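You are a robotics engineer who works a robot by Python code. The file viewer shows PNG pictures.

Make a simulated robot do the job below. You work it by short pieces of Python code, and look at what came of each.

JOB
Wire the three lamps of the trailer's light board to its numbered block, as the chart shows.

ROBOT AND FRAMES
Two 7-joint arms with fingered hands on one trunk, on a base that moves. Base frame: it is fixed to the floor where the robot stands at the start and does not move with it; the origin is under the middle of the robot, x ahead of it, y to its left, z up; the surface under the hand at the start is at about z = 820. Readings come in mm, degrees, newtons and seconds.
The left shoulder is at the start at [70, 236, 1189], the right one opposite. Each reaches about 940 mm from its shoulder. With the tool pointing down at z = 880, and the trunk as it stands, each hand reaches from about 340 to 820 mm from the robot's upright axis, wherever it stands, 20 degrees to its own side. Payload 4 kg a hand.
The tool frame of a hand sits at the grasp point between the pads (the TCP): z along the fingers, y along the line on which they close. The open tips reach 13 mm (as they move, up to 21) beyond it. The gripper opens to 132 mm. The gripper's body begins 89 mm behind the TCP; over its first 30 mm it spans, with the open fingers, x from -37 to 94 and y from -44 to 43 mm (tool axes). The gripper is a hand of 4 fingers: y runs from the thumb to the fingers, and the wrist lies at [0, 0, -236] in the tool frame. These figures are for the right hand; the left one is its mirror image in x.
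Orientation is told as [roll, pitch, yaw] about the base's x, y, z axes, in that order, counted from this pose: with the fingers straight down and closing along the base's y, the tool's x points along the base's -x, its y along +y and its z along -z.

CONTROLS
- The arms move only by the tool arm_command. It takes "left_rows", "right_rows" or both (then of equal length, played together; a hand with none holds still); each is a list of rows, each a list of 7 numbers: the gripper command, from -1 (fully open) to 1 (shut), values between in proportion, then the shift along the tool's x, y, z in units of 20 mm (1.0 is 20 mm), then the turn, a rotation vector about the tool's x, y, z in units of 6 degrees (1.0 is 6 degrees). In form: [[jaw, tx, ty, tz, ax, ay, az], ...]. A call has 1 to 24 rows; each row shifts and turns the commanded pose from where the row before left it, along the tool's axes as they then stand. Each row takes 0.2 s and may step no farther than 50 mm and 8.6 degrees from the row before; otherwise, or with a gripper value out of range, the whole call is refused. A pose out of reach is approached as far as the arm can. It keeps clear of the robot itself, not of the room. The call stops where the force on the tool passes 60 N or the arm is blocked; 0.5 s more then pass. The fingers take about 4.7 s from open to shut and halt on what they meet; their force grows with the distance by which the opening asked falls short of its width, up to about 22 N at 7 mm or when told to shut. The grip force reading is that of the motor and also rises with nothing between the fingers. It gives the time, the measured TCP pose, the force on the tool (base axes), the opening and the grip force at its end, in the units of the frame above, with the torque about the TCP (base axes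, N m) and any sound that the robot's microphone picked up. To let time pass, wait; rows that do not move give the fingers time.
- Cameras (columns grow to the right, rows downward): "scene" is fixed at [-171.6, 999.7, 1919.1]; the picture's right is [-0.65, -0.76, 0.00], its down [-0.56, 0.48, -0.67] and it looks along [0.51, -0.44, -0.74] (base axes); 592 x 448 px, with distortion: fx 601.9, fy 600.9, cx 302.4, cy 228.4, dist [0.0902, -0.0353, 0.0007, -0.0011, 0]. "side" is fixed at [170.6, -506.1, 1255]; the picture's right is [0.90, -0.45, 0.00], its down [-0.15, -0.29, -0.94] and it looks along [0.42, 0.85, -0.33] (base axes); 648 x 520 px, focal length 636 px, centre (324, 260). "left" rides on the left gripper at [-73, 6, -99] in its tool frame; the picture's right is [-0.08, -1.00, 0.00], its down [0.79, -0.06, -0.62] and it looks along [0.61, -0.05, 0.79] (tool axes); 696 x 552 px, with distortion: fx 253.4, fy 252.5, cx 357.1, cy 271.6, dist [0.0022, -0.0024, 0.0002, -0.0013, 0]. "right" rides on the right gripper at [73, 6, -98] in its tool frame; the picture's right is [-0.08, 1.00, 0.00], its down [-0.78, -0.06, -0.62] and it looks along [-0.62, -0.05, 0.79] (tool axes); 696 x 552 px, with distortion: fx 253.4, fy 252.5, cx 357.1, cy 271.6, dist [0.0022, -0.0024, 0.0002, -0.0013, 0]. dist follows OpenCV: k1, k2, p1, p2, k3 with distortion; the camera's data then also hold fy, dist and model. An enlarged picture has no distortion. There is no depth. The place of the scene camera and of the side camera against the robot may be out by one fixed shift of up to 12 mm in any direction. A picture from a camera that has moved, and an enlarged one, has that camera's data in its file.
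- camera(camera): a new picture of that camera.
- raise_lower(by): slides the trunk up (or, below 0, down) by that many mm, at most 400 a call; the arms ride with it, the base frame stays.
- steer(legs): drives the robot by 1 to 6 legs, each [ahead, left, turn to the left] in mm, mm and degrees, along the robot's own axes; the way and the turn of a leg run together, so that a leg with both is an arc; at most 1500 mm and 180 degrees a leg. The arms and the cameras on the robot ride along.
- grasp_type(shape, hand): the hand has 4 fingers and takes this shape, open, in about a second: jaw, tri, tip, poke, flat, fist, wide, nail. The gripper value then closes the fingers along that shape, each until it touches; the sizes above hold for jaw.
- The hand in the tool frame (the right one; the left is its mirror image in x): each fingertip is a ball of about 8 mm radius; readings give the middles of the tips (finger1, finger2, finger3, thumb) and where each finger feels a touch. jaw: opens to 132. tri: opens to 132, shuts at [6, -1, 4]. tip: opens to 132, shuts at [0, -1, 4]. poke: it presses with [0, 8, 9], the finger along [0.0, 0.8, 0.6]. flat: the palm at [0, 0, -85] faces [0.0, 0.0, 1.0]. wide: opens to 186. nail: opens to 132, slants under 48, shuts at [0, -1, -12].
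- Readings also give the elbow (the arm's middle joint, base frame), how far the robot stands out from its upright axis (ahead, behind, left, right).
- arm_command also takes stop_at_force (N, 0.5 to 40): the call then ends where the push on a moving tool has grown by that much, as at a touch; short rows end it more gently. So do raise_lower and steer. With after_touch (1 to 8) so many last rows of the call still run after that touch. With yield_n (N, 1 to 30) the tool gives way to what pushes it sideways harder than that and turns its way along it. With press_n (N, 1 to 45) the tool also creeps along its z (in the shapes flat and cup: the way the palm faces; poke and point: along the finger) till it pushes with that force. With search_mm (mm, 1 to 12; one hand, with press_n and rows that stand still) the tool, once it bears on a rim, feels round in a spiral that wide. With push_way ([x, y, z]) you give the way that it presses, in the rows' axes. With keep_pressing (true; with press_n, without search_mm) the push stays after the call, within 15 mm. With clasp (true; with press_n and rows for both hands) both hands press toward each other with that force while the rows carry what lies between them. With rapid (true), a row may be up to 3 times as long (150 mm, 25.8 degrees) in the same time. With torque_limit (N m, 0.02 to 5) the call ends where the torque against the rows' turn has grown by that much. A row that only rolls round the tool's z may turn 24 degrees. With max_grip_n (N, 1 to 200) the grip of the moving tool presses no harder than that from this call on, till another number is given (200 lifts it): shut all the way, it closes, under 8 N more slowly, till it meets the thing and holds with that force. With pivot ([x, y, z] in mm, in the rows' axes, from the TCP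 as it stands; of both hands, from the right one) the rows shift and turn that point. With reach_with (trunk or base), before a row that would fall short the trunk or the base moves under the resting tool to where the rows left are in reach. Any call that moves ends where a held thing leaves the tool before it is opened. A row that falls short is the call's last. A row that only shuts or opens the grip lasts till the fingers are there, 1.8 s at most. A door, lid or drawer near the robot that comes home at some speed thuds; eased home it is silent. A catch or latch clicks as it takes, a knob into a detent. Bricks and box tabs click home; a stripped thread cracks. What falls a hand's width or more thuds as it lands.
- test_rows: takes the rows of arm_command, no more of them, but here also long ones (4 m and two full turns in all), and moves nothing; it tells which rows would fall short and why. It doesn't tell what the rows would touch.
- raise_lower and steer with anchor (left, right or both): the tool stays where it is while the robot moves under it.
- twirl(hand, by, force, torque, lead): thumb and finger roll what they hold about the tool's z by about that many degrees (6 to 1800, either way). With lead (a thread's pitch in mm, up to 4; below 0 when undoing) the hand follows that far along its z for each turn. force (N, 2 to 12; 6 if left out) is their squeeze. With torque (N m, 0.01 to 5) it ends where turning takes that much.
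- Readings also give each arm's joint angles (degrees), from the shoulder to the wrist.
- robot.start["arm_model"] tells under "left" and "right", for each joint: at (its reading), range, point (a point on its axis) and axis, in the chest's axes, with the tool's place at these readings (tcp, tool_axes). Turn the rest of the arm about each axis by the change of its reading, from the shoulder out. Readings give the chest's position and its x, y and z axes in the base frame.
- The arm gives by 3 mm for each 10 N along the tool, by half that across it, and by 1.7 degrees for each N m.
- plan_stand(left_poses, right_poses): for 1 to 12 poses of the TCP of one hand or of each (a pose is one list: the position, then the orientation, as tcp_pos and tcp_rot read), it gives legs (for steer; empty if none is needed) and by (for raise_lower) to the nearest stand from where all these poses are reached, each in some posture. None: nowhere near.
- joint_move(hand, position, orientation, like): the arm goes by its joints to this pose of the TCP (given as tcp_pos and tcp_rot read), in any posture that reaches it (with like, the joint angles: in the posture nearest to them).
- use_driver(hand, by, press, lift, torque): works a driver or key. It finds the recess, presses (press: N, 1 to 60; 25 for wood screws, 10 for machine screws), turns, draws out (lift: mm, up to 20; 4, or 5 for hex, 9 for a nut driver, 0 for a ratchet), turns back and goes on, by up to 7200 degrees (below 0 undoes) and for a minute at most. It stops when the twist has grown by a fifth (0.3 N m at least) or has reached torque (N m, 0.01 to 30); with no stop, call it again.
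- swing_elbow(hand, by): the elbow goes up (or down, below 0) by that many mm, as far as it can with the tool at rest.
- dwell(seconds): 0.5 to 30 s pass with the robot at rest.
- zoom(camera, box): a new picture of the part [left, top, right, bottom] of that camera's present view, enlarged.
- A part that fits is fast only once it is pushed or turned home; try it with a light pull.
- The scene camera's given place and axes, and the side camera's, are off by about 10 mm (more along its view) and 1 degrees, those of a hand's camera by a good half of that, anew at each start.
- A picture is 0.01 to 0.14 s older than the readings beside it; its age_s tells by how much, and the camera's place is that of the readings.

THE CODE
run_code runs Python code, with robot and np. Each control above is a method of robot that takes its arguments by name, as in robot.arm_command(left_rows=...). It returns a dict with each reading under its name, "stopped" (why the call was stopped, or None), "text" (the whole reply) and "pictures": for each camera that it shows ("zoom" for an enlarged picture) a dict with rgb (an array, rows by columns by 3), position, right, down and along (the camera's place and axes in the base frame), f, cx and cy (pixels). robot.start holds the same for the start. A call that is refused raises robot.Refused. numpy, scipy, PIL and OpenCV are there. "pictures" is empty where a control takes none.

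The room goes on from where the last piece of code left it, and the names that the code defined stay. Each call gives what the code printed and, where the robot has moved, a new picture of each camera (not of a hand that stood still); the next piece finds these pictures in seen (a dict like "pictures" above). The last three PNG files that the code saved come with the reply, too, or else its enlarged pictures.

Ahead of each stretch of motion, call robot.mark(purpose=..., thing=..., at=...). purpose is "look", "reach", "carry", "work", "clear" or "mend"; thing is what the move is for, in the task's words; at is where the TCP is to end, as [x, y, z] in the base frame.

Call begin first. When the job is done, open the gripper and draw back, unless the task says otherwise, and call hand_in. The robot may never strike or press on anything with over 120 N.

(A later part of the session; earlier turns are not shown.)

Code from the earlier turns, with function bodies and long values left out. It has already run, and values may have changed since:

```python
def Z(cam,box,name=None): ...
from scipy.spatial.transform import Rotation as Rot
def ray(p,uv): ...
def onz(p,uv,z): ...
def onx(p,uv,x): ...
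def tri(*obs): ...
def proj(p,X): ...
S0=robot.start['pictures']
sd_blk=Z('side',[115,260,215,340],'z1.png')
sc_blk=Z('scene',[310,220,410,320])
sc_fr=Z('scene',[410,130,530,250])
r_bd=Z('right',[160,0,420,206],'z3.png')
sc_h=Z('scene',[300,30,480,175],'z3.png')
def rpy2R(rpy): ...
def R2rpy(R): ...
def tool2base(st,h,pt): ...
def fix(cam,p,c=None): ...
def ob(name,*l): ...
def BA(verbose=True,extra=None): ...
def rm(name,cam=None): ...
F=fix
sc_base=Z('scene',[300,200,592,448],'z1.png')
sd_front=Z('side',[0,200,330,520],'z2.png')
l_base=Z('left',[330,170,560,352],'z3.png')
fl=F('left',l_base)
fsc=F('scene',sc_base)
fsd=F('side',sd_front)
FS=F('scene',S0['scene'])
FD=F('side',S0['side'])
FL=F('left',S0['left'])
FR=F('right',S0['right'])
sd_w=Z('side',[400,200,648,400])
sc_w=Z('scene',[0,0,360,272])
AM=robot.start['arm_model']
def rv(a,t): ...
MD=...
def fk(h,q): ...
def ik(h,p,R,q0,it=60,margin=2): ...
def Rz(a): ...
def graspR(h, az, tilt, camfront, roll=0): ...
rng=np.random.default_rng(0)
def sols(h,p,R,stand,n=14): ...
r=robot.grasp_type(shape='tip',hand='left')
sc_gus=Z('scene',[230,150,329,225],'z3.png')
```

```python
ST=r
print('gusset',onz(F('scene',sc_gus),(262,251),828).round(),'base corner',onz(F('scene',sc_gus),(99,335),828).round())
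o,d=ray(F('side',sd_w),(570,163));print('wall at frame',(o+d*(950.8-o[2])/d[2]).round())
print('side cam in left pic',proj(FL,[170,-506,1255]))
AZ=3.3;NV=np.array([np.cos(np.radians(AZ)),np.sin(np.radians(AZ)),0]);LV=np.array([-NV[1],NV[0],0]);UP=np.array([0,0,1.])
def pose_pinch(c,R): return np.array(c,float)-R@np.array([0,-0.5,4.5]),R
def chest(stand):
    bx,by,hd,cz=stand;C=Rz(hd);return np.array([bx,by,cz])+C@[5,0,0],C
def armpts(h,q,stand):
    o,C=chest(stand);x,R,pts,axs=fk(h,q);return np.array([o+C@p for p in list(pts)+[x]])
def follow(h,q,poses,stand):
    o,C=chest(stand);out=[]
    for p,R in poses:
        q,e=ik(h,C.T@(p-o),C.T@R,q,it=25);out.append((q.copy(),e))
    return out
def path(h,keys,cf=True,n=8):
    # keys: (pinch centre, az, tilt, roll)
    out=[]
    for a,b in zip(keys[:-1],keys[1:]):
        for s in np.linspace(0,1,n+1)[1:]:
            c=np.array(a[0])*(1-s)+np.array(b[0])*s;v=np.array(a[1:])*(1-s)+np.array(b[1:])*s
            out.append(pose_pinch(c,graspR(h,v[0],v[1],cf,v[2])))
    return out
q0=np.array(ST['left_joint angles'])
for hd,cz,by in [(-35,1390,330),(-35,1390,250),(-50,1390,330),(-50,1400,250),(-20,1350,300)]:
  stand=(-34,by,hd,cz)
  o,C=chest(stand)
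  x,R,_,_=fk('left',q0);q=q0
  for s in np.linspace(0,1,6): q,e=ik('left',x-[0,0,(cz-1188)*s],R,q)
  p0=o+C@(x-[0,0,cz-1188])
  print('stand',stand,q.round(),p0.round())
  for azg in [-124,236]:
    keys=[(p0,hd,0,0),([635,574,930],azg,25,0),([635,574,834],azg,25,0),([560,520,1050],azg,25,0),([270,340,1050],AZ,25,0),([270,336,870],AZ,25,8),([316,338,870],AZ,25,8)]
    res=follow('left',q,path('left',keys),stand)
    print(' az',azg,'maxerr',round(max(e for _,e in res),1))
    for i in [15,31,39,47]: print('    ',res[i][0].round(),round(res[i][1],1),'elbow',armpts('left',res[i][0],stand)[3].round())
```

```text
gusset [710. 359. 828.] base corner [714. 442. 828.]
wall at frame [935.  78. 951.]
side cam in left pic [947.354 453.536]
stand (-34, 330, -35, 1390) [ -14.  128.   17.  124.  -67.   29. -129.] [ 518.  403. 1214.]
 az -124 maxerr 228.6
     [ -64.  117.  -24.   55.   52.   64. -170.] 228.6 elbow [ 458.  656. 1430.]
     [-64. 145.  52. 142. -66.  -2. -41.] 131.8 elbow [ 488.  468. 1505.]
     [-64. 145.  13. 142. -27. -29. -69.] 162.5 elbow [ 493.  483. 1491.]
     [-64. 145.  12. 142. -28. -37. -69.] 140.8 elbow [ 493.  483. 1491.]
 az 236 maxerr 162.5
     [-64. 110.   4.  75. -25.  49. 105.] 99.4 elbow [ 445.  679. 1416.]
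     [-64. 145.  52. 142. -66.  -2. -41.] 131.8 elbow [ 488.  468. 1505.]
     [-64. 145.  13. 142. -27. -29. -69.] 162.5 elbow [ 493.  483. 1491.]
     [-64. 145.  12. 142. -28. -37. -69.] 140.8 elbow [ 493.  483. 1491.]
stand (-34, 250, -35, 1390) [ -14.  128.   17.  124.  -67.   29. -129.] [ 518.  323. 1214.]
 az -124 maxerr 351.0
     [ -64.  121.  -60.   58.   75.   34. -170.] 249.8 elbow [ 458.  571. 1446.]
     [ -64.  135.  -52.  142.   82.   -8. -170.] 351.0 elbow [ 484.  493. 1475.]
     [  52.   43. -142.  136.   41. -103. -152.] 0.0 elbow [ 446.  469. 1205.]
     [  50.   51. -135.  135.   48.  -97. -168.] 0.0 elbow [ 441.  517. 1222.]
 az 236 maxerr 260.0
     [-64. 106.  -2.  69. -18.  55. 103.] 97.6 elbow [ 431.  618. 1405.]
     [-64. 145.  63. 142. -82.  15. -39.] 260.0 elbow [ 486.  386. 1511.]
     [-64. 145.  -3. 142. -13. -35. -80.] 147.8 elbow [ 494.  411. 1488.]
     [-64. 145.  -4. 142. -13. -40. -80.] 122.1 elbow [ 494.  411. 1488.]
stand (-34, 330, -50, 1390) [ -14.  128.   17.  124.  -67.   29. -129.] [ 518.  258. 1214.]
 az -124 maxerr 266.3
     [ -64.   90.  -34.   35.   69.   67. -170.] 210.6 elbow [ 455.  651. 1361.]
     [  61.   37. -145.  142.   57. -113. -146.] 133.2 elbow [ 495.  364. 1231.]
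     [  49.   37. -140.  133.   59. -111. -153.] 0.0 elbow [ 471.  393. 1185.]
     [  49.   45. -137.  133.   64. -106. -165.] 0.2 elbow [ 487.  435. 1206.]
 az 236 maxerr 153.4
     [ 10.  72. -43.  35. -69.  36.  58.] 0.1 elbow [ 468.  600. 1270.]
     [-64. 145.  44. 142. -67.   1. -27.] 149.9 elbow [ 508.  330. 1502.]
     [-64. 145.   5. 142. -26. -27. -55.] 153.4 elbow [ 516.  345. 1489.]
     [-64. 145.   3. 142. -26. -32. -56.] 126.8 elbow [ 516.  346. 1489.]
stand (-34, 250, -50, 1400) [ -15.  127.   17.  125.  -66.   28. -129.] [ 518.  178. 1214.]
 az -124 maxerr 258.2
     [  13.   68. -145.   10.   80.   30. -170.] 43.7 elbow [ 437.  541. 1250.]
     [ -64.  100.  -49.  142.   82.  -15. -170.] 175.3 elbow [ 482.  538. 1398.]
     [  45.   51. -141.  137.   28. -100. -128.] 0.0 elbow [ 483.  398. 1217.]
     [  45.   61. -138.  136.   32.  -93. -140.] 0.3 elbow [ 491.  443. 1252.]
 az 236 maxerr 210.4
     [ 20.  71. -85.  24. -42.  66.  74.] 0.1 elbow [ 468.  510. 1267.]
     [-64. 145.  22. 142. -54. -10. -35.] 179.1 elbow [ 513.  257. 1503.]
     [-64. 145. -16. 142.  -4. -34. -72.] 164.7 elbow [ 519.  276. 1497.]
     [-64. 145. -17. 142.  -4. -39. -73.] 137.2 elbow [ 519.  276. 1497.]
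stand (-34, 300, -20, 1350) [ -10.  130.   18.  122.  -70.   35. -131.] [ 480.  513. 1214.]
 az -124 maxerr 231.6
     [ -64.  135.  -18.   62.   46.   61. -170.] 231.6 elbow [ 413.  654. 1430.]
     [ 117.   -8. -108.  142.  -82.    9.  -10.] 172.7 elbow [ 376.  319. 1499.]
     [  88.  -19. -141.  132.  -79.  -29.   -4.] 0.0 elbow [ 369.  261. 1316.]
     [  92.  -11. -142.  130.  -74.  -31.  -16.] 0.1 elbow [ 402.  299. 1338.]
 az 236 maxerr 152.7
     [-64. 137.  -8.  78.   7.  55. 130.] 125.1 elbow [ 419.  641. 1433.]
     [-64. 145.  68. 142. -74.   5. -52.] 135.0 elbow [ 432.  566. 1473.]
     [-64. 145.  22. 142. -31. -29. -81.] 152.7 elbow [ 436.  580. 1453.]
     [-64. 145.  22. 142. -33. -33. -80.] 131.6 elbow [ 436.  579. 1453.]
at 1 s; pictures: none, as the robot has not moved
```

```python
def ikn(h,p,R,q0,it=40,gain=0.3):
    # IK with a pull toward mid range
    m=MD[h];mid=m['rng'].mean(1);half=(m['rng'][:,1]-m['rng'][:,0])/2
    q,e=ik(h,p,R,q0)
    if e>1: return q,e
    for k in range(it):
        x,Rc,pts,axs=fk(h,q);J=np.vstack([np.cross(axs,x-pts).T,250*axs.T]);n=np.linalg.svd(J)[2][-1]
        u=(q-mid)/half;g=(u**3/half)@n
        st=np.clip(-g*2000*gain,-5,5)
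        if abs(st)<0.1: break
        q2,e2=ik(h,p,R,q+st*n,it=8)
        if e2>1: break
        q,e=q2,e2
    return q,e
def best(h,p,R,stand,n=10):
    o,C=chest(stand);out=[]
    for mg,q,el in sols(h,p,R,stand,n):
        q,e=ikn(h,C.T@(p-o),C.T@R,q)
        if not any(np.abs(q-a).max()<15 for a in out): out.append(q)
    m=MD[h]
    return sorted([(round(np.minimum(q-m['rng'][:,0],m['rng'][:,1]-q).min()),q.round(),armpts(h,q,stand)[3].round()) for q in out],key=lambda a:-a[0])
for stand in [(-34,330,-35,1390),(-34,200,-35,1390),(-34,200,-60,1400),(-34,330,-60,1400),(-34,330,-90,1400),(-34,200,-90,1400)]:
    print(stand)
    for nm,c,az,roll in [('g',[635,574,834],236,0),('s4',[316,338,870],AZ,8)]:
        p,R=pose_pinch(c,graspR('left',az,25,True,roll))
        for s in best('left',p,R,stand)[:3]: print('   ',nm,s)
print(graspR('left',AZ,25,True,8))
```

```text
(-34, 330, -35, 1390)
    s4 (10, array([ -11.,   36.,  -43.,  129.,  -33., -105., -150.]), array([ 238.,  651., 1097.]))
    s4 (2, array([  82.,   -3., -145.,  127.,  -77.,  -35.,   -6.]), array([ 415.,  255., 1318.]))
(-34, 200, -35, 1390)
    g (19, array([ 29.,  41.,  62.,  25.,   6., -96., -73.]), array([ 409.,  481., 1186.]))
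    g (17, array([  51.,   61., -130.,   22.,  -16.,   73.,   99.]), array([ 438.,  510., 1256.]))
    s4 (8, array([-48.,  -4., -14., 136.,  69., -51.,  62.]), array([ -56.,  459., 1138.]))
(-34, 200, -60, 1400)
    s4 (3, array([167., 111., 112., 136., -62., -91., -66.]), array([ 465.,  432., 1252.]))
    s4 (1, array([-65.,  30., -28., 135.,  79., -53., 119.]), array([ 210.,  566., 1243.]))
(-34, 330, -60, 1400)
    g (32, array([-32.,  74., -18.,  41., -52.,  49.,  70.]), array([ 476.,  577., 1297.]))
    g (19, array([151.,  96., 123.,  53.,   9.,  54., 120.]), array([ 494.,  569., 1338.]))
    g (8, array([   7.,   34.,  106.,   49.,  -33., -107.,  -40.]), array([ 406.,  473., 1130.]))
    s4 (9, array([ -35.,   47.,  -29.,  135.,  -32.,  -99., -127.]), array([ 358.,  608., 1182.]))
    s4 (8, array([ 161.,  121.,  126.,  136.,   -3.,  -98., -135.]), array([ 428.,  568., 1205.]))
    s4 (4, array([-45., -19., -11., 133.,  80., -43.,  65.]), array([  -2.,  507., 1148.]))
(-34, 330, -90, 1400)
    s4 (7, array([-25.,  72., -72., 137.,  -3., -88., -90.]), array([ 522.,  305., 1276.]))
    s4 (7, array([149., 108., 116., 137.,  -8., -88., -87.]), array([ 521.,  316., 1277.]))
(-34, 200, -90, 1400)
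    s4 (16, array([   6.,   58., -119.,  128.,  -50.,  -94.,  -19.]), array([ 481.,  123., 1195.]))
[[-0.908 -0.057  0.415]
 [ 0.007  0.989  0.15 ]
 [-0.419  0.139 -0.897]]
at 1 s; pictures: none, as the robot has not moved
```

```python
def nat(h,p,R,stand,seed):
    o,C=chest(stand);q,e=ikn(h,C.T@(p-o),C.T@R,seed);m=MD[h]
    return q,e,np.minimum(q-m['rng'][:,0],m['rng'][:,1]-q).min()
def stand_for(sh,hd,cz):
    v=Rz(hd)@[72,234,0];return (round(sh[0]-v[0]),round(sh[1]-v[1]),hd,cz)
def xmax(y): return 309-0.059*y-288-32
for hd in [-20,-40,-60]:
  for cz in [1300,1390]:
    print('hd',hd,'cz',cz)
    p,R=pose_pinch([316,338,870],graspR('left',AZ,25,True,8))
    for sh in [(-100,333),(-180,333),(-130,480)]:
        stand=stand_for(sh,hd,cz);q,e,mg=nat('left',p,R,stand,[10,20,30,80,0,-65,90]);print('   s4',stand,q.round(),round(e),round(mg),armpts('left',q,stand)[3].round())
    for nm,c,az in [('g',[635,574,834],236),('y',[530,-56,834],186)]:
      p,R=pose_pinch(c,graspR('left',az,25,True,0))
      for dy in [-100,80]:
        stand=stand_for((0,c[1]+dy),hd,cz);stand=(round(xmax(stand[1])),)+stand[1:]
        q,e,mg=nat('left',p,R,stand,[30,30,40,40,0,-90,-60]);print('   ',nm,stand,q.round(),round(e),round(mg),armpts('left',q,stand)[3].round())
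```

```text
hd -20 cz 1300
   s4 (-248, 138, -20, 1300) [-10.  23.  -3. 124.  23. -95. 100.] 0 20 [-80. 468. 980.]
   s4 (-328, 138, -20, 1300) [  2.  19.  -0. 110.  22. -93.  93.] 0 22 [-99. 422. 973.]
   s4 (-278, 285, -20, 1300) [  15.   28.  -37.  112.   30. -102.  118.] 0 13 [  19.  582. 1003.]
    g (-27, 279, -20, 1300) [  38.   18.   43.   53.    0. -113.  -55.] 12 2 [ 369.  518. 1060.]
    g (-38, 459, -20, 1300) [  38.    2.   34.   63.    0. -113.  -40.] 2 2 [ 338.  600. 1043.]
    y (10, -351, -20, 1300) [   3.   -2.   38.  101.  -17. -113.  -87.] 104 2 [ 198. -165.  955.]
    y (-1, -171, -20, 1300) [   3.   -7.   18.  100.   -8. -113.  -73.] 101 2 [184. -21. 957.]
hd -20 cz 1390
   s4 (-248, 138, -20, 1390) [-13.  16.  -4. 113.  27. -80.  94.] 0 31 [-109.  438. 1058.]
   s4 (-328, 138, -20, 1390) [ -0.  13.   1. 100.  20. -79.  92.] 0 36 [-126.  396. 1052.]
   s4 (-278, 285, -20, 1390) [ 10.  22. -37. 100.  38. -88. 111.] 0 27 [ -14.  561. 1072.]
    g (-27, 279, -20, 1390) [ 38.  20.  43.  37.   1. -99. -58.] 0 16 [ 371.  532. 1156.]
    g (-38, 459, -20, 1390) [ 38.   4.  34.  46.   7. -98. -48.] 0 17 [ 346.  615. 1137.]
    y (10, -351, -20, 1390) [  13.    6.   38.   77.  -20. -113.  -83.] 25 2 [ 273. -136. 1062.]
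    y (-1, -171, -20, 1390) [  15.   -3.   21.   78.  -12. -113.  -70.] 22 2 [ 258.  -23. 1064.]
hd -40 cz 1300
   s4 (-306, 200, -40, 1300) [-18.  19.  17. 124.  26. -95.  98.] 0 20 [-76. 472. 982.]
   s4 (-386, 200, -40, 1300) [ -4.  18.  21. 110.  23. -93.  92.] 0 22 [-99. 422. 974.]
   s4 (-336, 347, -40, 1300) [   4.   32.  -15.  111.   33. -102.  117.] 0 13 [  23.  582. 1005.]
    g (-31, 341, -40, 1300) [  21.   16.   64.   76.    4. -113.  -60.] 51 2 [ 354.  481. 1002.]
    g (-42, 521, -40, 1300) [  25.    4.   47.   82.   11. -113.  -48.] 33 2 [319. 586. 996.]
    y (6, -289, -40, 1300) [  -8.  -12.   55.  114.  -11. -113.  -93.] 129 2 [ 159. -170.  956.]
    y (-5, -109, -40, 1300) [  -5.  -12.   34.  112.   -6. -113.  -74.] 110 2 [165. -14. 956.]
hd -40 cz 1390
   s4 (-306, 200, -40, 1390) [-18.  11.  16. 113.  28. -80.  93.] 0 31 [-109.  436. 1058.]
   s4 (-386, 200, -40, 1390) [ -5.  12.  22.  99.  22. -79.  90.] 0 35 [-126.  394. 1052.]
   s4 (-336, 347, -40, 1390) [  1.  24. -15. 100.  39. -88. 110.] 0 27 [ -14.  560. 1072.]
    g (-31, 341, -40, 1390) [  22.   21.   66.   59.    3. -108.  -61.] 0 7 [ 371.  505. 1104.]
    g (-42, 521, -40, 1390) [  27.    8.   51.   65.    9. -105.  -50.] 0 10 [ 341.  598. 1096.]
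    y (6, -289, -40, 1390) [   2.    1.   58.   92.  -15. -113.  -88.] 38 2 [ 253. -149. 1045.]
    y (-5, -109, -40, 1390) [   6.   -4.   38.   91.   -8. -113.  -73.] 35 2 [ 242.  -20. 1047.]
hd -60 cz 1300
   s4 (-339, 278, -60, 1300) [-24.  13.  35. 124.  29. -95.  97.] 0 20 [-73. 475. 984.]
   s4 (-419, 278, -60, 1300) [-11.  16.  41. 110.  24. -93.  91.] 0 22 [-98. 422. 974.]
   s4 (-369, 425, -60, 1300) [  -9.   31.    9.  111.   32. -102.  117.] 0 13 [  22.  582. 1005.]
    g (-36, 419, -60, 1300) [  13.   14.   84.   87.    7. -113.  -63.] 65 2 [338. 465. 980.]
    g (-46, 599, -60, 1300) [  18.    6.   65.   91.   14. -113.  -50.] 45 2 [308. 583. 979.]
    y (1, -211, -60, 1300) [  -7.  -16.   74.  118.   -6. -113.  -97.] 117 2 [ 165. -159.  960.]
    y (-9, -31, -60, 1300) [  -3.  -14.   53.  116.   -3. -113.  -75.] 101 2 [176.  -7. 958.]
hd -60 cz 1390
   s4 (-339, 278, -60, 1390) [-20.   4.  35. 112.  30. -80.  91.] 0 27 [-109.  434. 1057.]
   s4 (-419, 278, -60, 1390) [ -8.   9.  42.  99.  24. -79.  88.] 0 32 [-125.  391. 1051.]
   s4 (-369, 425, -60, 1390) [ -8.  23.   6. 100.  40. -88. 109.] 0 27 [ -14.  559. 1072.]
    g (-36, 419, -60, 1390) [  12.   22.   86.   67.    6. -111.  -65.] 0 4 [ 373.  496. 1088.]
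    g (-46, 599, -60, 1390) [  20.   11.   69.   73.   12. -108.  -53.] 0 7 [ 341.  593. 1081.]
    y (1, -211, -60, 1390) [  -3.   -3.   76.   97.   -7. -113.  -93.] 41 2 [ 245. -144. 1042.]
    y (-9, -31, -60, 1390) [   3.   -6.   56.   97.   -4. -113.  -75.] 37 2 [ 240.  -13. 1044.]
at 1 s; pictures: none, as the robot has not moved
```

```python
sc_g2=Z('scene',[170,205,269,280],'z1.png')
standA=(-36,400,-30,1420)
Rg=graspR('left',236,25,True,0)
p,R=pose_pinch(np.array([635,574,834])-Rg[:,2]*110,Rg)
q1,e,mg=nat('left',p,R,standA,[30,30,40,40,0,-90,-60]);print(p,q1.round(),e,mg)
p2,_=pose_pinch(np.array([635,574,834]),Rg);print(nat('left',p2,R,standA,q1))
for qs in [q0,np.array([-15,126,17,126,-65,26,-127.])]:
    print()
    for s in np.linspace(0,1,9):
        a=armpts('left',qs*(1-s)+q1*s,standA);print(a[3].round(),a[5].round(),a[7].round())
```

```text
[662.474 613.837 937.772] [  34.   18.   48.   58.    4. -113.  -54.] 0.004336859805398967 2.0188031157772315
(array([ 30.721,  13.51 ,  49.431,  49.271,   3.845, -99.322, -54.356]), np.float64(0.009128440716761981), np.float64(15.677541882610214))

[ 268.  705. 1715.] [ 506.  522. 1682.] [ 507.  521. 1446.]
[ 287.  779. 1657.] [ 534.  588. 1699.] [ 626.  520. 1492.]
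[ 306.  831. 1579.] [ 561.  663. 1697.] [ 732.  558. 1573.]
[ 325.  856. 1491.] [ 588.  741. 1668.] [ 810.  666. 1636.]
[ 345.  850. 1399.] [ 619.  810. 1607.] [ 855.  821. 1612.]
[ 363.  815. 1314.] [ 651.  853. 1513.] [ 864.  945. 1468.]
[ 377.  754. 1243.] [ 684.  855. 1395.] [ 836.  957. 1246.]
[ 383.  672. 1191.] [ 709.  803. 1268.] [ 767.  830. 1041.]
[ 379.  578. 1164.] [ 718.  697. 1152.] [662. 614. 938.]

[ 353.  764. 1618.] [ 502.  522. 1465.] [ 506.  515. 1228.]
[ 345.  815. 1558.] [ 541.  553. 1508.] [ 642.  462. 1315.]
[ 341.  846. 1487.] [ 575.  607. 1542.] [ 758.  498. 1440.]
[ 341.  853. 1410.] [ 603.  677. 1551.] [ 833.  626. 1527.]
[ 346.  836. 1335.] [ 629.  750. 1525.] [ 861.  792. 1514.]
[ 356.  797. 1267.] [ 654.  805. 1461.] [ 851.  913. 1387.]
[ 366.  737. 1214.] [ 680.  823. 1365.] [ 811.  924. 1196.]
[ 375.  662. 1179.] [ 704.  788. 1255.] [ 747.  809. 1024.]
[ 379.  578. 1164.] [ 718.  697. 1152.] [662. 614. 938.]
at 1 s; pictures: z1.png
```

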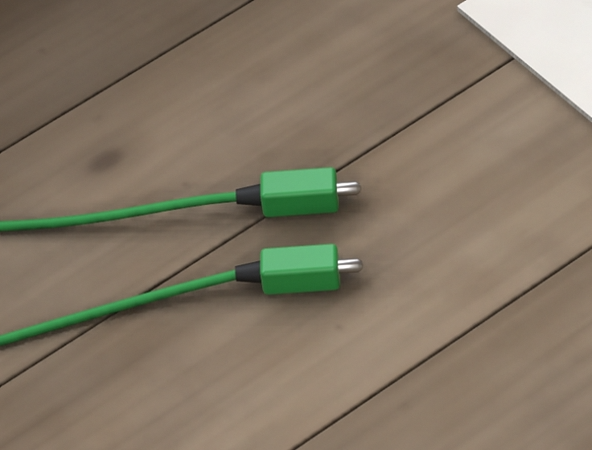

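```python
def show(r,h='left'):
    global ST
    ST=r
    print('t',r['clock'],'stopped',r['stopped'])
    R=rpy2R(r[h+'_tcp_rot'])
    print(' pinch',(np.array(r[h+'_tcp_pos'])+R@[0,-0.5,4.5]).round(1),'rot',r[h+'_tcp_rot'],'F',r[h+'_force'],'T',r[h+'_torque'],'open',r[h+'_opening'],'grip',r[h+'_finger_force'])
    print(' q',r[h+'_joint angles'],'elbow',r[h+'_elbow'],'base',r['robot x, y, heading'],'chest',r['chest position'])
    print(' tips',r[h+'_fingertips'])
    for k in r:
        if k not in robot.start and k not in('pictures','text'): print(' ',k,r[k])
    return r
def leg_to(x,y,hd,cur=None):
    bx,by,h0=ST['robot x, y, heading'] if cur is None else cur
    d=(Rz(h0).T@[x-bx,y-by,0])[:2];th=np.radians(hd-h0)
    if abs(th)>1e-3:
        A=np.array([[np.sin(th),-(1-np.cos(th))],[1-np.cos(th),np.sin(th)]])/th;d=np.linalg.solve(A,d)
    return [float(d[0]),float(d[1]),float(hd-h0)]
robot.mark(purpose='reach',thing='green lead, first plug',at=[635,574,838])
show(robot.raise_lower(by=230,anchor='left'))
show(robot.steer(legs=[leg_to(-40,400,-30)]));
```

```text
t 4.8 stopped None
 pinch [ 409.9  379.3 1206.4] rot [-0.1, 0.1, 0.0] F [0.0, 0.0, -0.8] T [0.02, 0.0, -0.02] open 132.0 grip 0.0
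 q [-17.4, 126.7, 16.3, 125.3, -64.6, 25.1, -128.0] elbow [163.7, 508.3, 1613.2] base [-2.1, 1.6, 0.1] chest [4.9, 1.9, 1417.9]
 tips [[-23.0, 103.3, -11.9], [-0.1, 74.5, 4.4], [22.9, 102.5, -11.9], [0.6, -76.9, 4.1]]
t 8.1 stopped None
 pinch [ 498.   541.7 1205. ] rot [-0.2, 0.2, -28.1] F [0.5, -0.1, -0.1] T [-0.04, 0.0, 0.02] open 132.0 grip 0.1
 q [-17.3, 126.7, 16.3, 125.3, -64.6, 25.2, -128.0] elbow [340.9, 769.1, 1614.7] base [-42.3, 397.0, -28.0] chest [-37.9, 398.7, 1418.5]
 tips [[-23.0, 103.3, -11.9], [-0.1, 74.5, 4.4], [22.9, 102.5, -11.9], [0.6, -76.9, 4.1]]
at 8 s; pictures: scene, right, left, side
```

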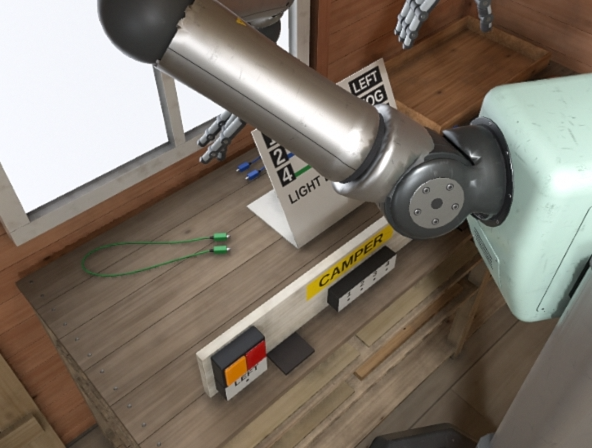

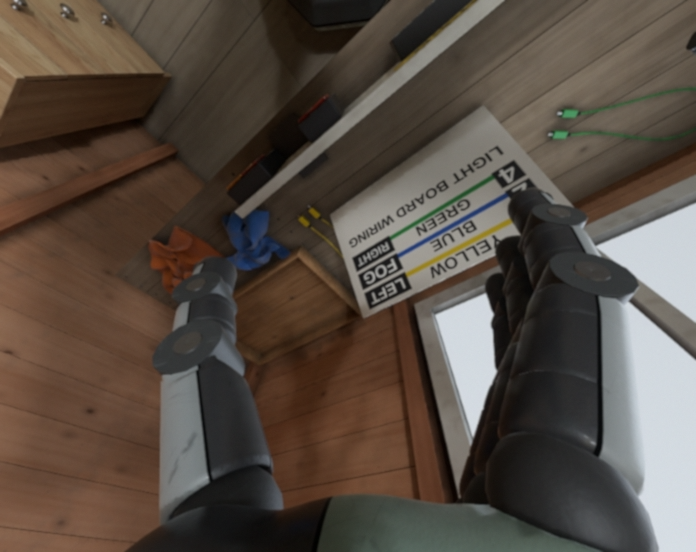

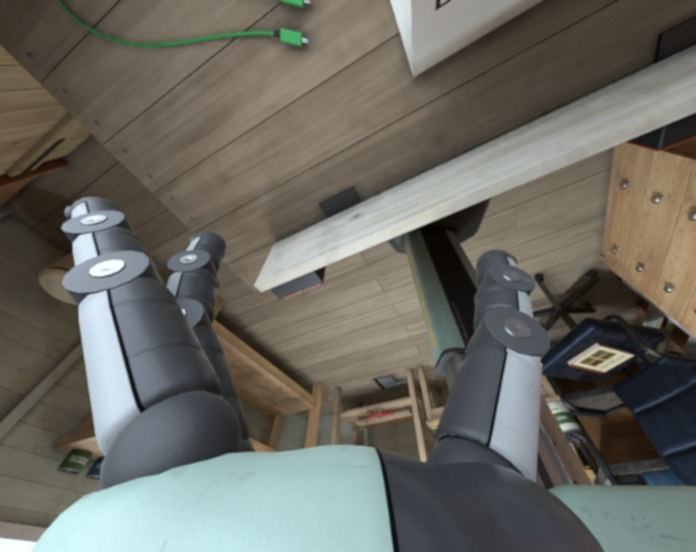

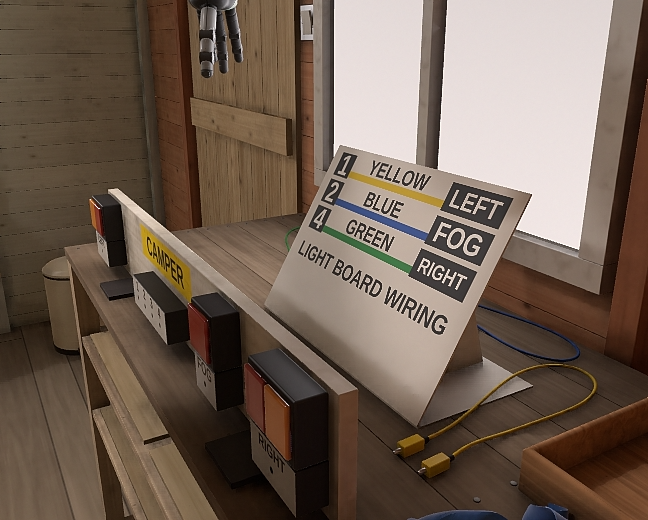

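```python
S1=dict(seen)
l_g1=Z('left',[255,0,435,142],'z1.png');r_g1=Z('right',[470,75,610,186],'z2.png');r_y1=Z('right',[215,180,345,283],'z3.png')
def cur(h='left'): return np.array(ST[h+'_tcp_pos'],float),rpy2R(ST[h+'_tcp_rot'])
def curpinch(h='left'):
    p,R=cur(h);return p+R@[0,-0.5,4.5]
def jaw(mm): return float(np.clip(1-mm/66,-1,1))
def mkrows(poses,jaws,start=None,h='left'):
    p,R=cur(h) if start is None else start;rows=[]
    if np.isscalar(jaws): jaws=[jaws]*len(poses)
    for (p2,R2),j in zip(poses,jaws):
        rows.append([float(j)]+(R.T@(p2-p)/20).tolist()+(np.degrees(Rot.from_matrix(R.T@R2).as_rotvec())/6).tolist());p,R=p2,R2
    return rows
def spath(keys,cf=True,h='left',step=40,astep=8,smooth=2,ease=True):
    K=np.array([list(k[0])+list(k[1:]) for k in keys],float)
    for _ in range(smooth):
        if len(K)<3: break
        N=[K[0]]
        for i,(a,b) in enumerate(zip(K[:-1],K[1:])):
            if i>0: N.append(.75*a+.25*b)
            if i<len(K)-2: N.append(.25*a+.75*b)
        K=np.array(N+[K[-1]])
    D=np.vstack([np.linspace(a,b,20,endpoint=False) for a,b in zip(K[:-1],K[1:])]+[K[-1:]])
    PP=[pose_pinch(d[:3],graspR(h,d[3],d[4],cf,d[5])) for d in D]
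    ds=[max(np.linalg.norm(b[0]-a[0])/step,np.degrees(Rot.from_matrix(a[1].T@b[1]).magnitude())/astep) for a,b in zip(PP[:-1],PP[1:])]
    s=np.r_[0,np.cumsum(ds)]
    n=max(1,int(np.ceil(s[-1]+(1 if ease else 0))));w=np.ones(n)
    if ease and n>2: w[0]=w[-1]=.5
    u=np.cumsum(w)/w.sum()*s[-1]
    E=np.array([np.interp(u,s,D[:,i]) for i in range(6)]).T
    return [pose_pinch(d[:3],graspR(h,d[3],d[4],cf,d[5])) for d in E]
pre=np.array([635,574,834])-Rg[:,2]*70
ps=spath([(curpinch(),-28.1,0,0),([600,620,1050],130,8,0),(pre,236,25,0)])
print(len(ps))
print(robot.test_rows(left_rows=mkrows(ps[1::2]+ps[-1:],jaw(28)))['text'])
```

```text
35
left hand would fall short: row 14, 15, 16, 17, 18 (row 14: joint 1, 2 at its end (1 is at the shoulder); short by 17.0 mm and 11.0 degrees; another posture of the arm reaches the last pose; with reach_with the robot looks for a place from which the rows are in reach)
left fingertips at the last pose, as now bent (base frame): [[730.0, 528.0, 925.0], [713.0, 556.0, 900.0], [753.0, 563.0, 905.0], [589.0, 640.0, 900.0]]
at 8 s; pictures: scene, side, z1.png, z2.png, z3.png
```

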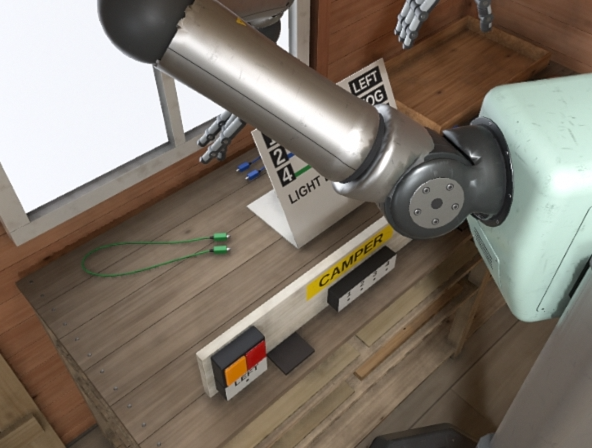

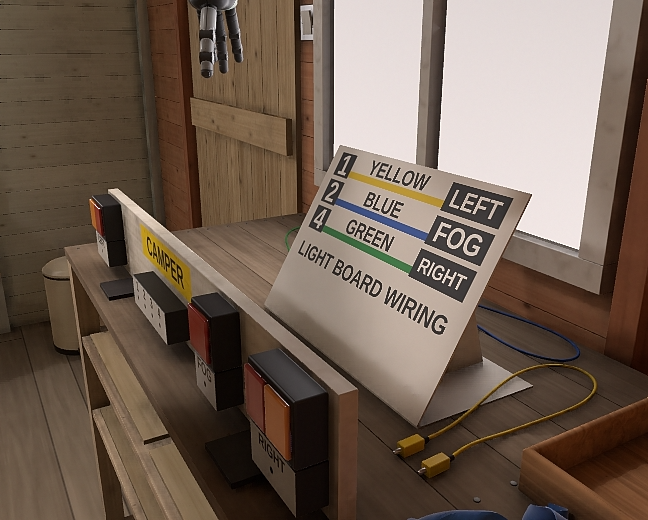

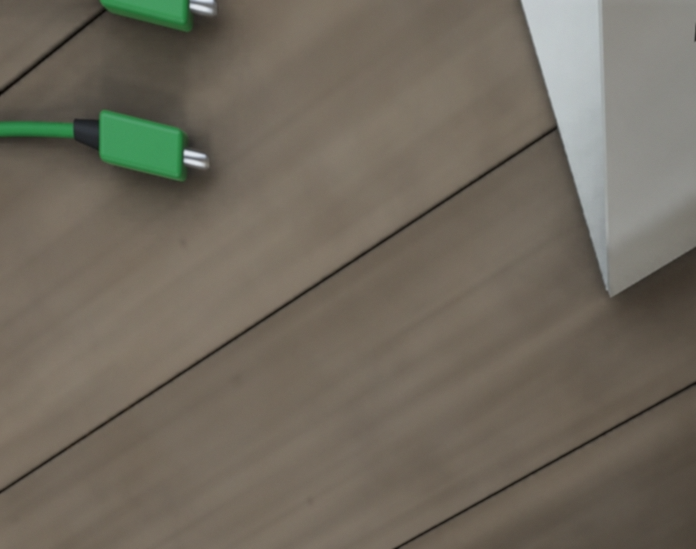

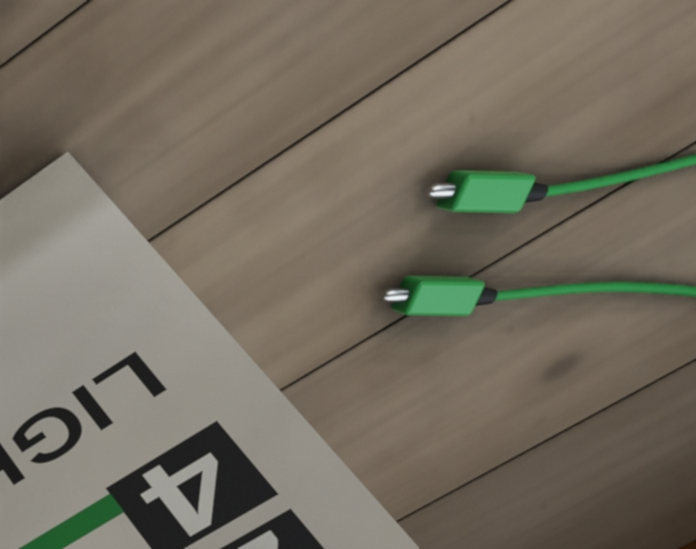

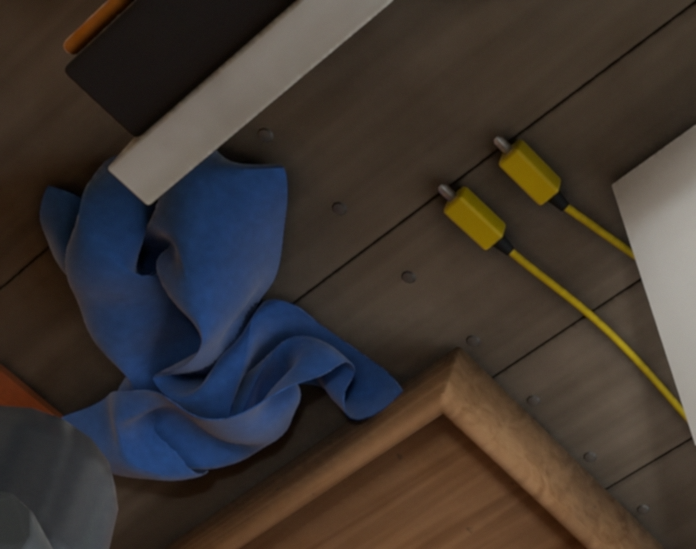

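```python
ob('g2tip',('left',l_g1,(209,161)),('right',r_g1,(429,191)),('scene',sc_g2,(363,264.5)))
ob('g1tip',('left',l_g1,(217,9)),('right',r_g1,(384,295.5)),('scene',sc_g2,(361,187.5)))
ob('g2boot',('left',l_g1,(74,130)),('right',r_g1,(547,191)),('scene',sc_g2,(236,274)))
ob('g1boot',('right',r_g1,(496,296)),('scene',sc_g2,(236,197)))
ob('chFL',('left',l_g1,(610,296)),('right',r_g1,(68,152)))
ob('y1tip',('right',r_y1,(497,139)));ob('y2tip',('right',r_y1,(441,186)))
ob('y1boot',('right',r_y1,(565,207)));ob('y2boot',('right',r_y1,(510,252)))
ob('nailR',('right',r_y1,(408,276)));ob('chFR',('right',r_y1,(613,184)))
ob('bRB',('right',r_y1,(148,205)));ob('bRF',('right',r_y1,(108,167)))
P=BA()
def curstand():
    bx,by,hd=ST['robot x, y, heading'];return (bx,by,hd,ST['chest position'][2])
def manifold(h,q,stand,sgn,n=120):
    x,R,_,_=fk(h,q);q=np.array(q,float);prev=None;m=MD[h]
    for k in range(n):
        xx,Rc,pts,axs=fk(h,q);J=np.vstack([np.cross(axs,xx-pts).T,250*axs.T]);nv=np.linalg.svd(J)[2][-1]
        if prev is None: nv*=sgn
        elif nv@prev<0: nv=-nv
        prev=nv;q2=q+5*nv
        if (q2<m['rng'][:,0]).any() or (q2>m['rng'][:,1]).any(): print('   limit',q2.round());break
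        q,e=ik(h,x,R,q2,margin=0)
        if k%8==0: print('   ',q.round(),armpts(h,q,stand)[3].round())
for s in (1,-1): manifold('left',ST['left_joint angles'],curstand(),s)
res=follow('left',np.array(ST['left_joint angles']),ps,curstand())
for i in (12,20):
    print(i,res[i])
    for s in (1,-1): manifold('left',res[i][0],curstand(),s)
```

```text
scene [-9.1  11.58 -1.03 -0.23 -0.32 -1.41]
side [ 3.85  1.26  1.37  0.08 -0.11  0.12]
left [ 1.54  4.27 -3.94 -0.18  0.12 -0.01]
right [-1.97 -1.17 -1.3  -0.32 -0.66  0.04]
bLB [359.8 800.9 971.3] [('sc', 0.3), ('si', 0.8), ('le', 0.2)]
bLF [341.2 799.1 971.5] [('sc', 0.2), ('si', 0.5), ('le', 0.2)]
bRB [412.2 -94.2 971.4] [('sc', 0.4), ('si', 1.1), ('ri', 0.4), ('ri', 0.3)]
bRF [392.8 -94.7 971.9] [('sc', 0.7), ('si', 0.3), ('ri', 0.3), ('ri', 0.2)]
chFL [525.3 432.3 827.3] [('sc', 1.1), ('ri', 0.8), ('le', 1.6), ('si', 0.8), ('le', 0.9), ('ri', 0.3)]
chFR [553.1  13.8 827. ] [('sc', 2.1), ('si', 0.9), ('ri', 0.3), ('le', 0.6), ('ri', 0.6)]
chTL [ 673.   443.8 1085.5] [('sc', 1.9), ('si', 3.2)]
chTR [ 701.9   24.8 1086.9] [('si', 0.1), ('ri', 0.0)]
g1boot [682.  576.5 830. ] [('ri', 0.7), ('sc', 0.4)]
g1tip [655.  535.2 829.8] [('le', 0.4), ('ri', 0.7), ('sc', 0.1)]
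g2boot [648.7 598.5 830.2] [('le', 0.3), ('ri', 0.8), ('sc', 0.3)]
g2tip [622.4 557.3 829. ] [('sc', 0.6), ('ri', 0.4), ('le', 0.3), ('ri', 0.4), ('sc', 0.3)]
lblL [ 695.5   45.3 1077.7] [('si', 0.0), ('ri', 0.0)]
lblR [629.   40.3 959.2] [('si', 0.7), ('ri', 0.4)]
lblR2 [640.4 145.3 995.1] [('si', 1.2), ('ri', 0.4), ('sc', 2.7)]
lf1 [ 433.6  454.6 1205.5] [('si', 0.2), ('sc', 0.5)]
lf2 [ 410.8  454.9 1205.6] [('si', 0.2), ('sc', 0.5)]
lf3 [ 387.9  455.2 1205.8] [('si', 0.1), ('sc', 0.3)]
lth [ 410.9  303.8 1207.1] [('si', 0.1), ('sc', 0.8)]
nailL1 [379.9 921.4 822.2] [('le', 0.2), ('sc', 0.4)]
nailL2 [330.7 918.2 822.3] [('le', 0.1), ('sc', 0.1)]
nailR [ 538.1 -111.7  824.4] [('sc', 0.4), ('si', 0.2), ('ri', 0.3), ('le', 0.7), ('ri', 0.6)]
rf1 [ 461.9  115.2 1125.3] [('si', 0.1), ('sc', 0.3)]
rf2 [ 484.7  115.5 1125.2] [('si', 0.1), ('sc', 0.3)]
rf3 [ 507.7  115.3 1125. ] [('si', 0.1), ('sc', 0.3)]
rth [ 484.1  -34.  1126.4] [('si', 0.1)]
s1 [325.  459.9 867.6] [('sc', 0.2), ('si', 0.1)]
s2 [327.4 420.4 867.5] [('sc', 0.2), ('si', 0.1)]
s3 [329.6 380.6 867.6] [('sc', 0.0), ('si', 0.0)]
s4 [332.  340.8 867.3] [('sc', 0.1), ('si', 0.0)]
sF [342.7 151.4 867.9] [('sc', 0.1), ('si', 0.0)]
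sL [309.1 733.8 868.3] [('sc', 0.1), ('si', 0.2)]
sR [353.3 -32.9 868.1] [('sc', 0.3), ('si', 0.1)]
y1boot [549.4 -12.9 830.1] [('sc', 1.1), ('si', 0.5), ('ri', 0.1), ('le', 0.1), ('ri', 0.5)]
y1tip [501.1 -18.3 830.3] [('sc', 0.3), ('si', 0.5), ('ri', 0.3), ('le', 0.0), ('ri', 0.5)]
y2boot [554.  -52.8 830.5] [('sc', 0.9), ('si', 0.3), ('ri', 0.2), ('le', 0.1), ('ri', 0.3)]
y2tip [505.7 -58.6 830.4] [('sc', 0.6), ('si', 0.6), ('ri', 0.5), ('le', 0.2), ('ri', 0.1)]
    [ -16.  129.   14.  126.  -61.   26. -127.] [ 336.  761. 1627.]
   limit [ -13.  149.   -5.  127.  -34.   31. -121.]
    [ -19.  125.   19.  125.  -68.   24. -129.] [ 344.  773. 1605.]
   limit [ -33.  113.   42.  124.  -85.   20. -131.]
12 (array([-37.367, 121.613,  18.626, 112.266, -63.561,  11.254, -41.954]), np.float64(0.0019552598116941286))
    [-36. 124.  16. 113. -61.  12. -41.] [ 389.  754. 1564.]
    [-33. 143.  -4. 115. -35.  19. -32.] [ 384.  675. 1635.]
   limit [-33. 148.  -9. 115. -28.  20. -30.]
    [-39. 120.  22. 112. -66.  10. -43.] [ 390.  767. 1544.]
    [-57. 109.  50. 110. -82.   3. -47.] [ 393.  792. 1478.]
   limit [-63. 108.  58. 109. -85.   2. -47.]
20 (array([-59.818, 126.676,  27.559,  91.119, -62.575,  18.974,  10.191]), np.float64(0.0018385297733694477))
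    [-58. 128.  24.  92. -60.  20.  11.] [ 437.  707. 1514.]
    [-52. 143.   2.  95. -36.  29.  24.] [ 439.  644. 1565.]
   limit [-52. 148.  -6.  96. -25.  31.  29.]
    [-61. 125.  31.  91. -65.  18.   9.] [ 436.  718. 1499.]
   limit [-67. 122.  41.  89. -72.  14.   6.]
at 8 s; pictures: none, as the robot has not moved
```

```python
def plugframe(tip,boot):
    d=(tip-boot);d[2]=0;d/=np.linalg.norm(d);mid=(tip+boot)/2
    return mid,np.degrees(np.arctan2(d[1],d[0]))%360,d
c,az,d=plugframe(P['g2tip'],P['g2boot']);print(c,az)
Rg=graspR('left',az,25,True,0);gc=c-2*d;gc[2]=833
def mani_list(h,q,n=150):
    out=[np.array(q,float)];x,R,_,_=fk(h,q);m=MD[h]
    for sgn in (1,-1):
        qq=np.array(q,float);prev=None;l=[]
        for k in range(n):
            xx,Rc,pts,axs=fk(h,qq);J=np.vstack([np.cross(axs,xx-pts).T,250*axs.T]);nv=np.linalg.svd(J)[2][-1]
            if prev is None: nv*=sgn
            elif nv@prev<0: nv=-nv
            prev=nv;q2=qq+5*nv
            if (q2<m['rng'][:,0]).any() or (q2>m['rng'][:,1]).any(): break
            qq,e=ik(h,x,R,q2,margin=0);l.append(qq)
        out=out+l if sgn==1 else l[::-1]+out
    return out
pp,_=pose_pinch(gc+[0,10,110],Rg)
q1,e,mg=nat('left',pp,Rg,curstand(),[10,60,10,60,-60,0,20]);print(q1,e,mg)
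qs=np.array(ST['left_joint angles'])
for q in mani_list('left',q1)[::4]:
    T=np.array([armpts('left',qs*(1-s)+q*s,curstand())[7] for s in np.linspace(0,1,15)])
    u=(T[-1]-T[0])/np.linalg.norm(T[-1]-T[0]);dev=np.linalg.norm(np.cross(T-T[0],u),axis=1).max()
    print(q.round(),round(dev),T[7].round(),armpts('left',q,curstand())[3].round())
```

```text
[635.552 577.909 829.627] 237.43631277768594
[  74.718   57.044 -104.603   50.353  -67.352   35.264   80.707] 0.13144275199698136 16.647920014982603
[ 62.  54. -74.  39. -83.  18.  67.] 148 [ 615.  701. 1094.] [ 437.  704. 1320.]
[ 67.  56. -87.  44. -77.  27.  72.] 128 [ 592.  686. 1080.] [ 439.  711. 1335.]
[  73.   57. -101.   49.  -69.   34.   79.] 113 [ 573.  670. 1068.] [ 440.  716. 1352.]
[  80.   57. -115.   54.  -61.   39.   86.] 100 [ 558.  653. 1057.] [ 442.  718. 1369.]
[  86.   57. -128.   58.  -51.   44.   94.] 87 [ 545.  634. 1046.] [ 445.  718. 1386.]
[  92.   56. -140.   61.  -40.   47.  102.] 92 [ 534.  613. 1035.] [ 448.  715. 1402.]
at 8 s; pictures: none, as the robot has not moved
```

```python
def sim(q,keys,stand,cf=True,every=6,h='left'):
    ps=spath(keys,cf,h);res=follow(h,np.array(q,float),ps,stand)
    for i in sorted(set(list(range(every-1,len(ps),every))+[len(ps)-1])):
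        print('     ',ps[i][0].round(),res[i][0].round(),round(res[i][1],1),'el',armpts(h,res[i][0],stand)[3].round())
    return res[-1][0]
sA=curstand()
for qst in ([73,57,-101,49,-69,34,79],[-30,75,-10,50,-65,30,60],[34,18,48,58,4,-110,-54]):
  o,C=chest(sA);pq,_=pose_pinch(gc,Rg);q,e=ik('left',C.T@(pq-o),C.T@Rg,qst);print('grasp',q.round(),round(e))
  for azf in (AZ+360,AZ):
    if qst[0]==34 and azf==AZ: continue
    print('  to',azf)
    qq=sim(q,[(gc,az,25,0),(gc+[0,0,120],az,25,0),([560,540,1060],azf,25,0)],sA,every=10)
    sB=(-330,170,-28,sA[3]);dl=np.array([sB[0]-sA[0],sB[1]-sA[1],0])
    qq=sim(qq,[(np.array([560,540,1060])+dl,AZ,25,0),([270,336,870],AZ,25,8),([316,338,870],AZ,25,8)],sB,every=10)
```

```text
grasp [  61.   38. -115.   20.  -54.   53.   81.] 0
  to 363.3
      [ 600.  563. 1008.] [ 40.  85. -60. 104. -48.   0. 160.] 0.0 el [ 334.  851. 1387.]
      [ 558.  540. 1064.] [  18.  -19.   50.  128.  -59. -109.  122.] 0.0 el [ 197.  434. 1105.]
      [314. 338. 874.] [ -4.  33.  -0.  98. -41. -72. 169.] 0.0 el [ -58.  506. 1128.]
  to 3.3
      [618. 568. 980.] [  86.   34. -134.   39.  -81.   45.   22.] 0.1 el [ 476.  587. 1377.]
      [ 590.  554. 1022.] [ 106.   37. -141.   88.  -74.   10.  -12.] 0.0 el [ 472.  609. 1477.]
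      [ 562.  542. 1059.] [ 121.   60. -145.  125.  -64.  -27.  -79.] 0.0 el [ 421.  747. 1495.]
      [ 558.  540. 1064.] [ 124.   68. -145.  127.  -61.  -29.  -97.] 0.0 el [ 399.  785. 1480.]
      [314. 338. 874.] [  90.   50. -144.   98.  -37.  -33. -106.] 0.0 el [ 171.  458. 1394.]
grasp [  60.   37. -115.   17.  -55.   54.   79.] 0
  to 363.3
      [ 600.  563. 1008.] [ 20.  84. -38. 103. -51.  -1. 158.] 0.0 el [ 330.  853. 1374.]
      [ 558.  540. 1064.] [  18.  -19.   50.  128.  -59. -109.  122.] 0.0 el [ 197.  434. 1105.]
      [314. 338. 874.] [ -4.  33.  -0.  98. -41. -72. 169.] 0.0 el [ -58.  506. 1128.]
  to 3.3
      [618. 568. 980.] [  86.   34. -134.   39.  -82.   45.   22.] 0.1 el [ 476.  587. 1376.]
      [ 590.  554. 1022.] [ 106.   38. -141.   88.  -74.   10.  -12.] 0.0 el [ 473.  610. 1475.]
      [ 562.  542. 1059.] [ 121.   60. -145.  125.  -64.  -27.  -79.] 0.0 el [ 421.  747. 1495.]
      [ 558.  540. 1064.] [ 124.   68. -145.  127.  -61.  -29.  -97.] 0.0 el [ 399.  785. 1480.]
      [314. 338. 874.] [  90.   50. -144.   98.  -37.  -33. -106.] 0.0 el [ 171.  458. 1394.]
grasp [ 34.  15.  48.  44.   4. -97. -53.] 0
  to 363.3
      [ 600.  563. 1008.] [  24.   -8.   54.  106.    2. -113.    3.] 0.0 el [ 261.  474. 1110.]
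      [ 558.  540. 1064.] [  -3.   11.   14.  129.   12. -106.   99.] 0.0 el [ 176.  628. 1078.]
      [314. 338. 874.] [ -7.  15.   6. 100.  10. -76. 107.] 0.0 el [-119.  430. 1084.]
at 8 s; pictures: none, as the robot has not moved
```

```python
from scipy.optimize import minimize
prec=gc+np.array([0,0,55])-5*d
pp,_=pose_pinch(prec,Rg)
qN,e,mg=nat('left',pp,Rg,sA,[34,18,48,58,4,-105,-54]);print(qN,e,mg)
def jpath(qs,n=10):
    return [a*(1-s)+b*s for a,b in zip(qs[:-1],qs[1:]) for s in np.linspace(0,1,n,endpoint=False)]+[qs[-1]]
def cost(qm):
    A=np.array([armpts('left',q,sA) for q in jpath([qs,qm,qN],7)])
    L=np.linalg.norm(np.diff(A[:,7],axis=0),axis=1);W=np.linalg.norm(np.diff(A[:,5],axis=0),axis=1)
    return np.sqrt((L**2).sum()*14)+.5*W.sum()+3*np.maximum(0,pp[2]-A[:,7,2]).sum()+np.maximum(0,560-A[2:,7,1]).sum()
rg=MD['left']['rng']
so=minimize(cost,[0,85,0,95,-70,0,-40],bounds=[(a+6,b-6) for a,b in rg],method='L-BFGS-B',options=dict(maxiter=60,eps=1e-3))
qm=so.x;print(qm.round(),so.fun)
for q in jpath([qs,qm,qN],6):
    a=armpts('left',q,sA);print(a[3].round(),a[5].round(),a[7].round())
```

```text
[  32.544   12.898   46.373   56.13     4.716 -107.049  -52.572] 0.12119770520728271 7.950566372593286
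[   0.   17.   20.  124.  -78. -102.  -40.] 907.1700038375903
[ 340.  768. 1616.] [ 496.  538. 1450.] [ 496.  537. 1214.]
[ 335.  831. 1527.] [ 499.  576. 1420.] [ 562.  538. 1196.]
[ 321.  862. 1424.] [ 496.  599. 1380.] [ 615.  550. 1182.]
[ 300.  857. 1317.] [ 488.  604. 1334.] [ 648.  569. 1163.]
[ 274.  816. 1219.] [ 477.  588. 1290.] [ 655.  587. 1135.]
[ 245.  746. 1140.] [ 461.  553. 1253.] [ 636.  594. 1100.]
[ 212.  652. 1090.] [ 442.  504. 1230.] [ 594.  581. 1067.]
[ 237.  637. 1094.] [ 511.  528. 1229.] [ 626.  614. 1041.]
[ 262.  622. 1101.] [ 571.  563. 1222.] [ 646.  640. 1011.]
[ 287.  607. 1110.] [ 621.  601. 1206.] [655. 653. 978.]
[ 310.  593. 1121.] [ 657.  636. 1180.] [656. 649. 944.]
[ 332.  578. 1135.] [ 681.  661. 1146.] [650. 627. 914.]
[ 353.  565. 1151.] [ 694.  669. 1106.] [641. 585. 892.]
at 8 s; pictures: none, as the robot has not moved
```

```python
def pose_of(h,q):
    o=np.array(ST['chest position']);C=np.array(ST['chest axes']).T;x,R,_,_=fk(h,q);U,_,V=np.linalg.svd(C@R);return o+C@x,U@V
qm=np.array([0,17,20,124,-76,-100,-40.])
pm,Rm=pose_of('left',qm);print(pm,R2rpy(Rm))
show(robot.joint_move(hand='left',position=pm.tolist(),orientation=R2rpy(Rm).tolist(),like=qm.tolist()))
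def lerp(a,b,n,ease=True):
    w=np.ones(n)
    if ease and n>2: w[0]=w[-1]=.5
    u=np.cumsum(w)/w.sum();v=Rot.from_matrix(a[1].T@b[1]).as_rotvec()
    return [(a[0]*(1-s)+b[0]*s,a[1]@Rot.from_rotvec(v*s).as_matrix()) for s in u]
ps=lerp(cur(),(pp,Rg),18)
res=follow('left',np.array(ST['left_joint angles']),ps,curstand())
for q,e in res[2::3]: print(q.round(),round(e,1))
print(robot.test_rows(left_rows=mkrows(ps,jaw(26)))['text'])
```

```text
[ 593.603  579.677 1063.246] [-40.989  20.729 137.083]
t 13.3 stopped None
 pinch [ 596.1  582.4 1061. ] rot [-40.9, 20.6, 137.0] F [-0.2, 0.0, 0.1] T [-0.01, 0.0, -0.02] open 132.0 grip 0.1
 q [-1.6, 18.6, 19.0, 125.2, -70.4, -99.2, -43.4] elbow [202.9, 671.6, 1091.8] base [-42.3, 396.9, -28.0] chest [-37.6, 397.3, 1417.8]
 tips [[-23.0, 103.3, -11.9], [-0.1, 74.5, 4.4], [22.9, 102.5, -11.9], [0.6, -76.9, 4.1]]
[   5.   11.   24.  117.  -63. -106.  -47.] 0.0
[  12.    6.   29.  106.  -54. -111.  -45.] 0.0
[  18.    6.   33.   95.  -43. -113.  -43.] 0.3
[  24.    7.   39.   83.  -32. -113.  -41.] 0.0
[  29.    9.   47.   69.  -24. -111.  -38.] 0.0
[  34.   13.   54.   55.  -17. -107.  -35.] 0.0
every row is in reach
left fingertips at the last pose, as now bent (base frame): [[720.0, 516.0, 912.0], [703.0, 543.0, 887.0], [742.0, 551.0, 893.0], [576.0, 623.0, 888.0]]
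at 13 s; pictures: scene, left, side
```

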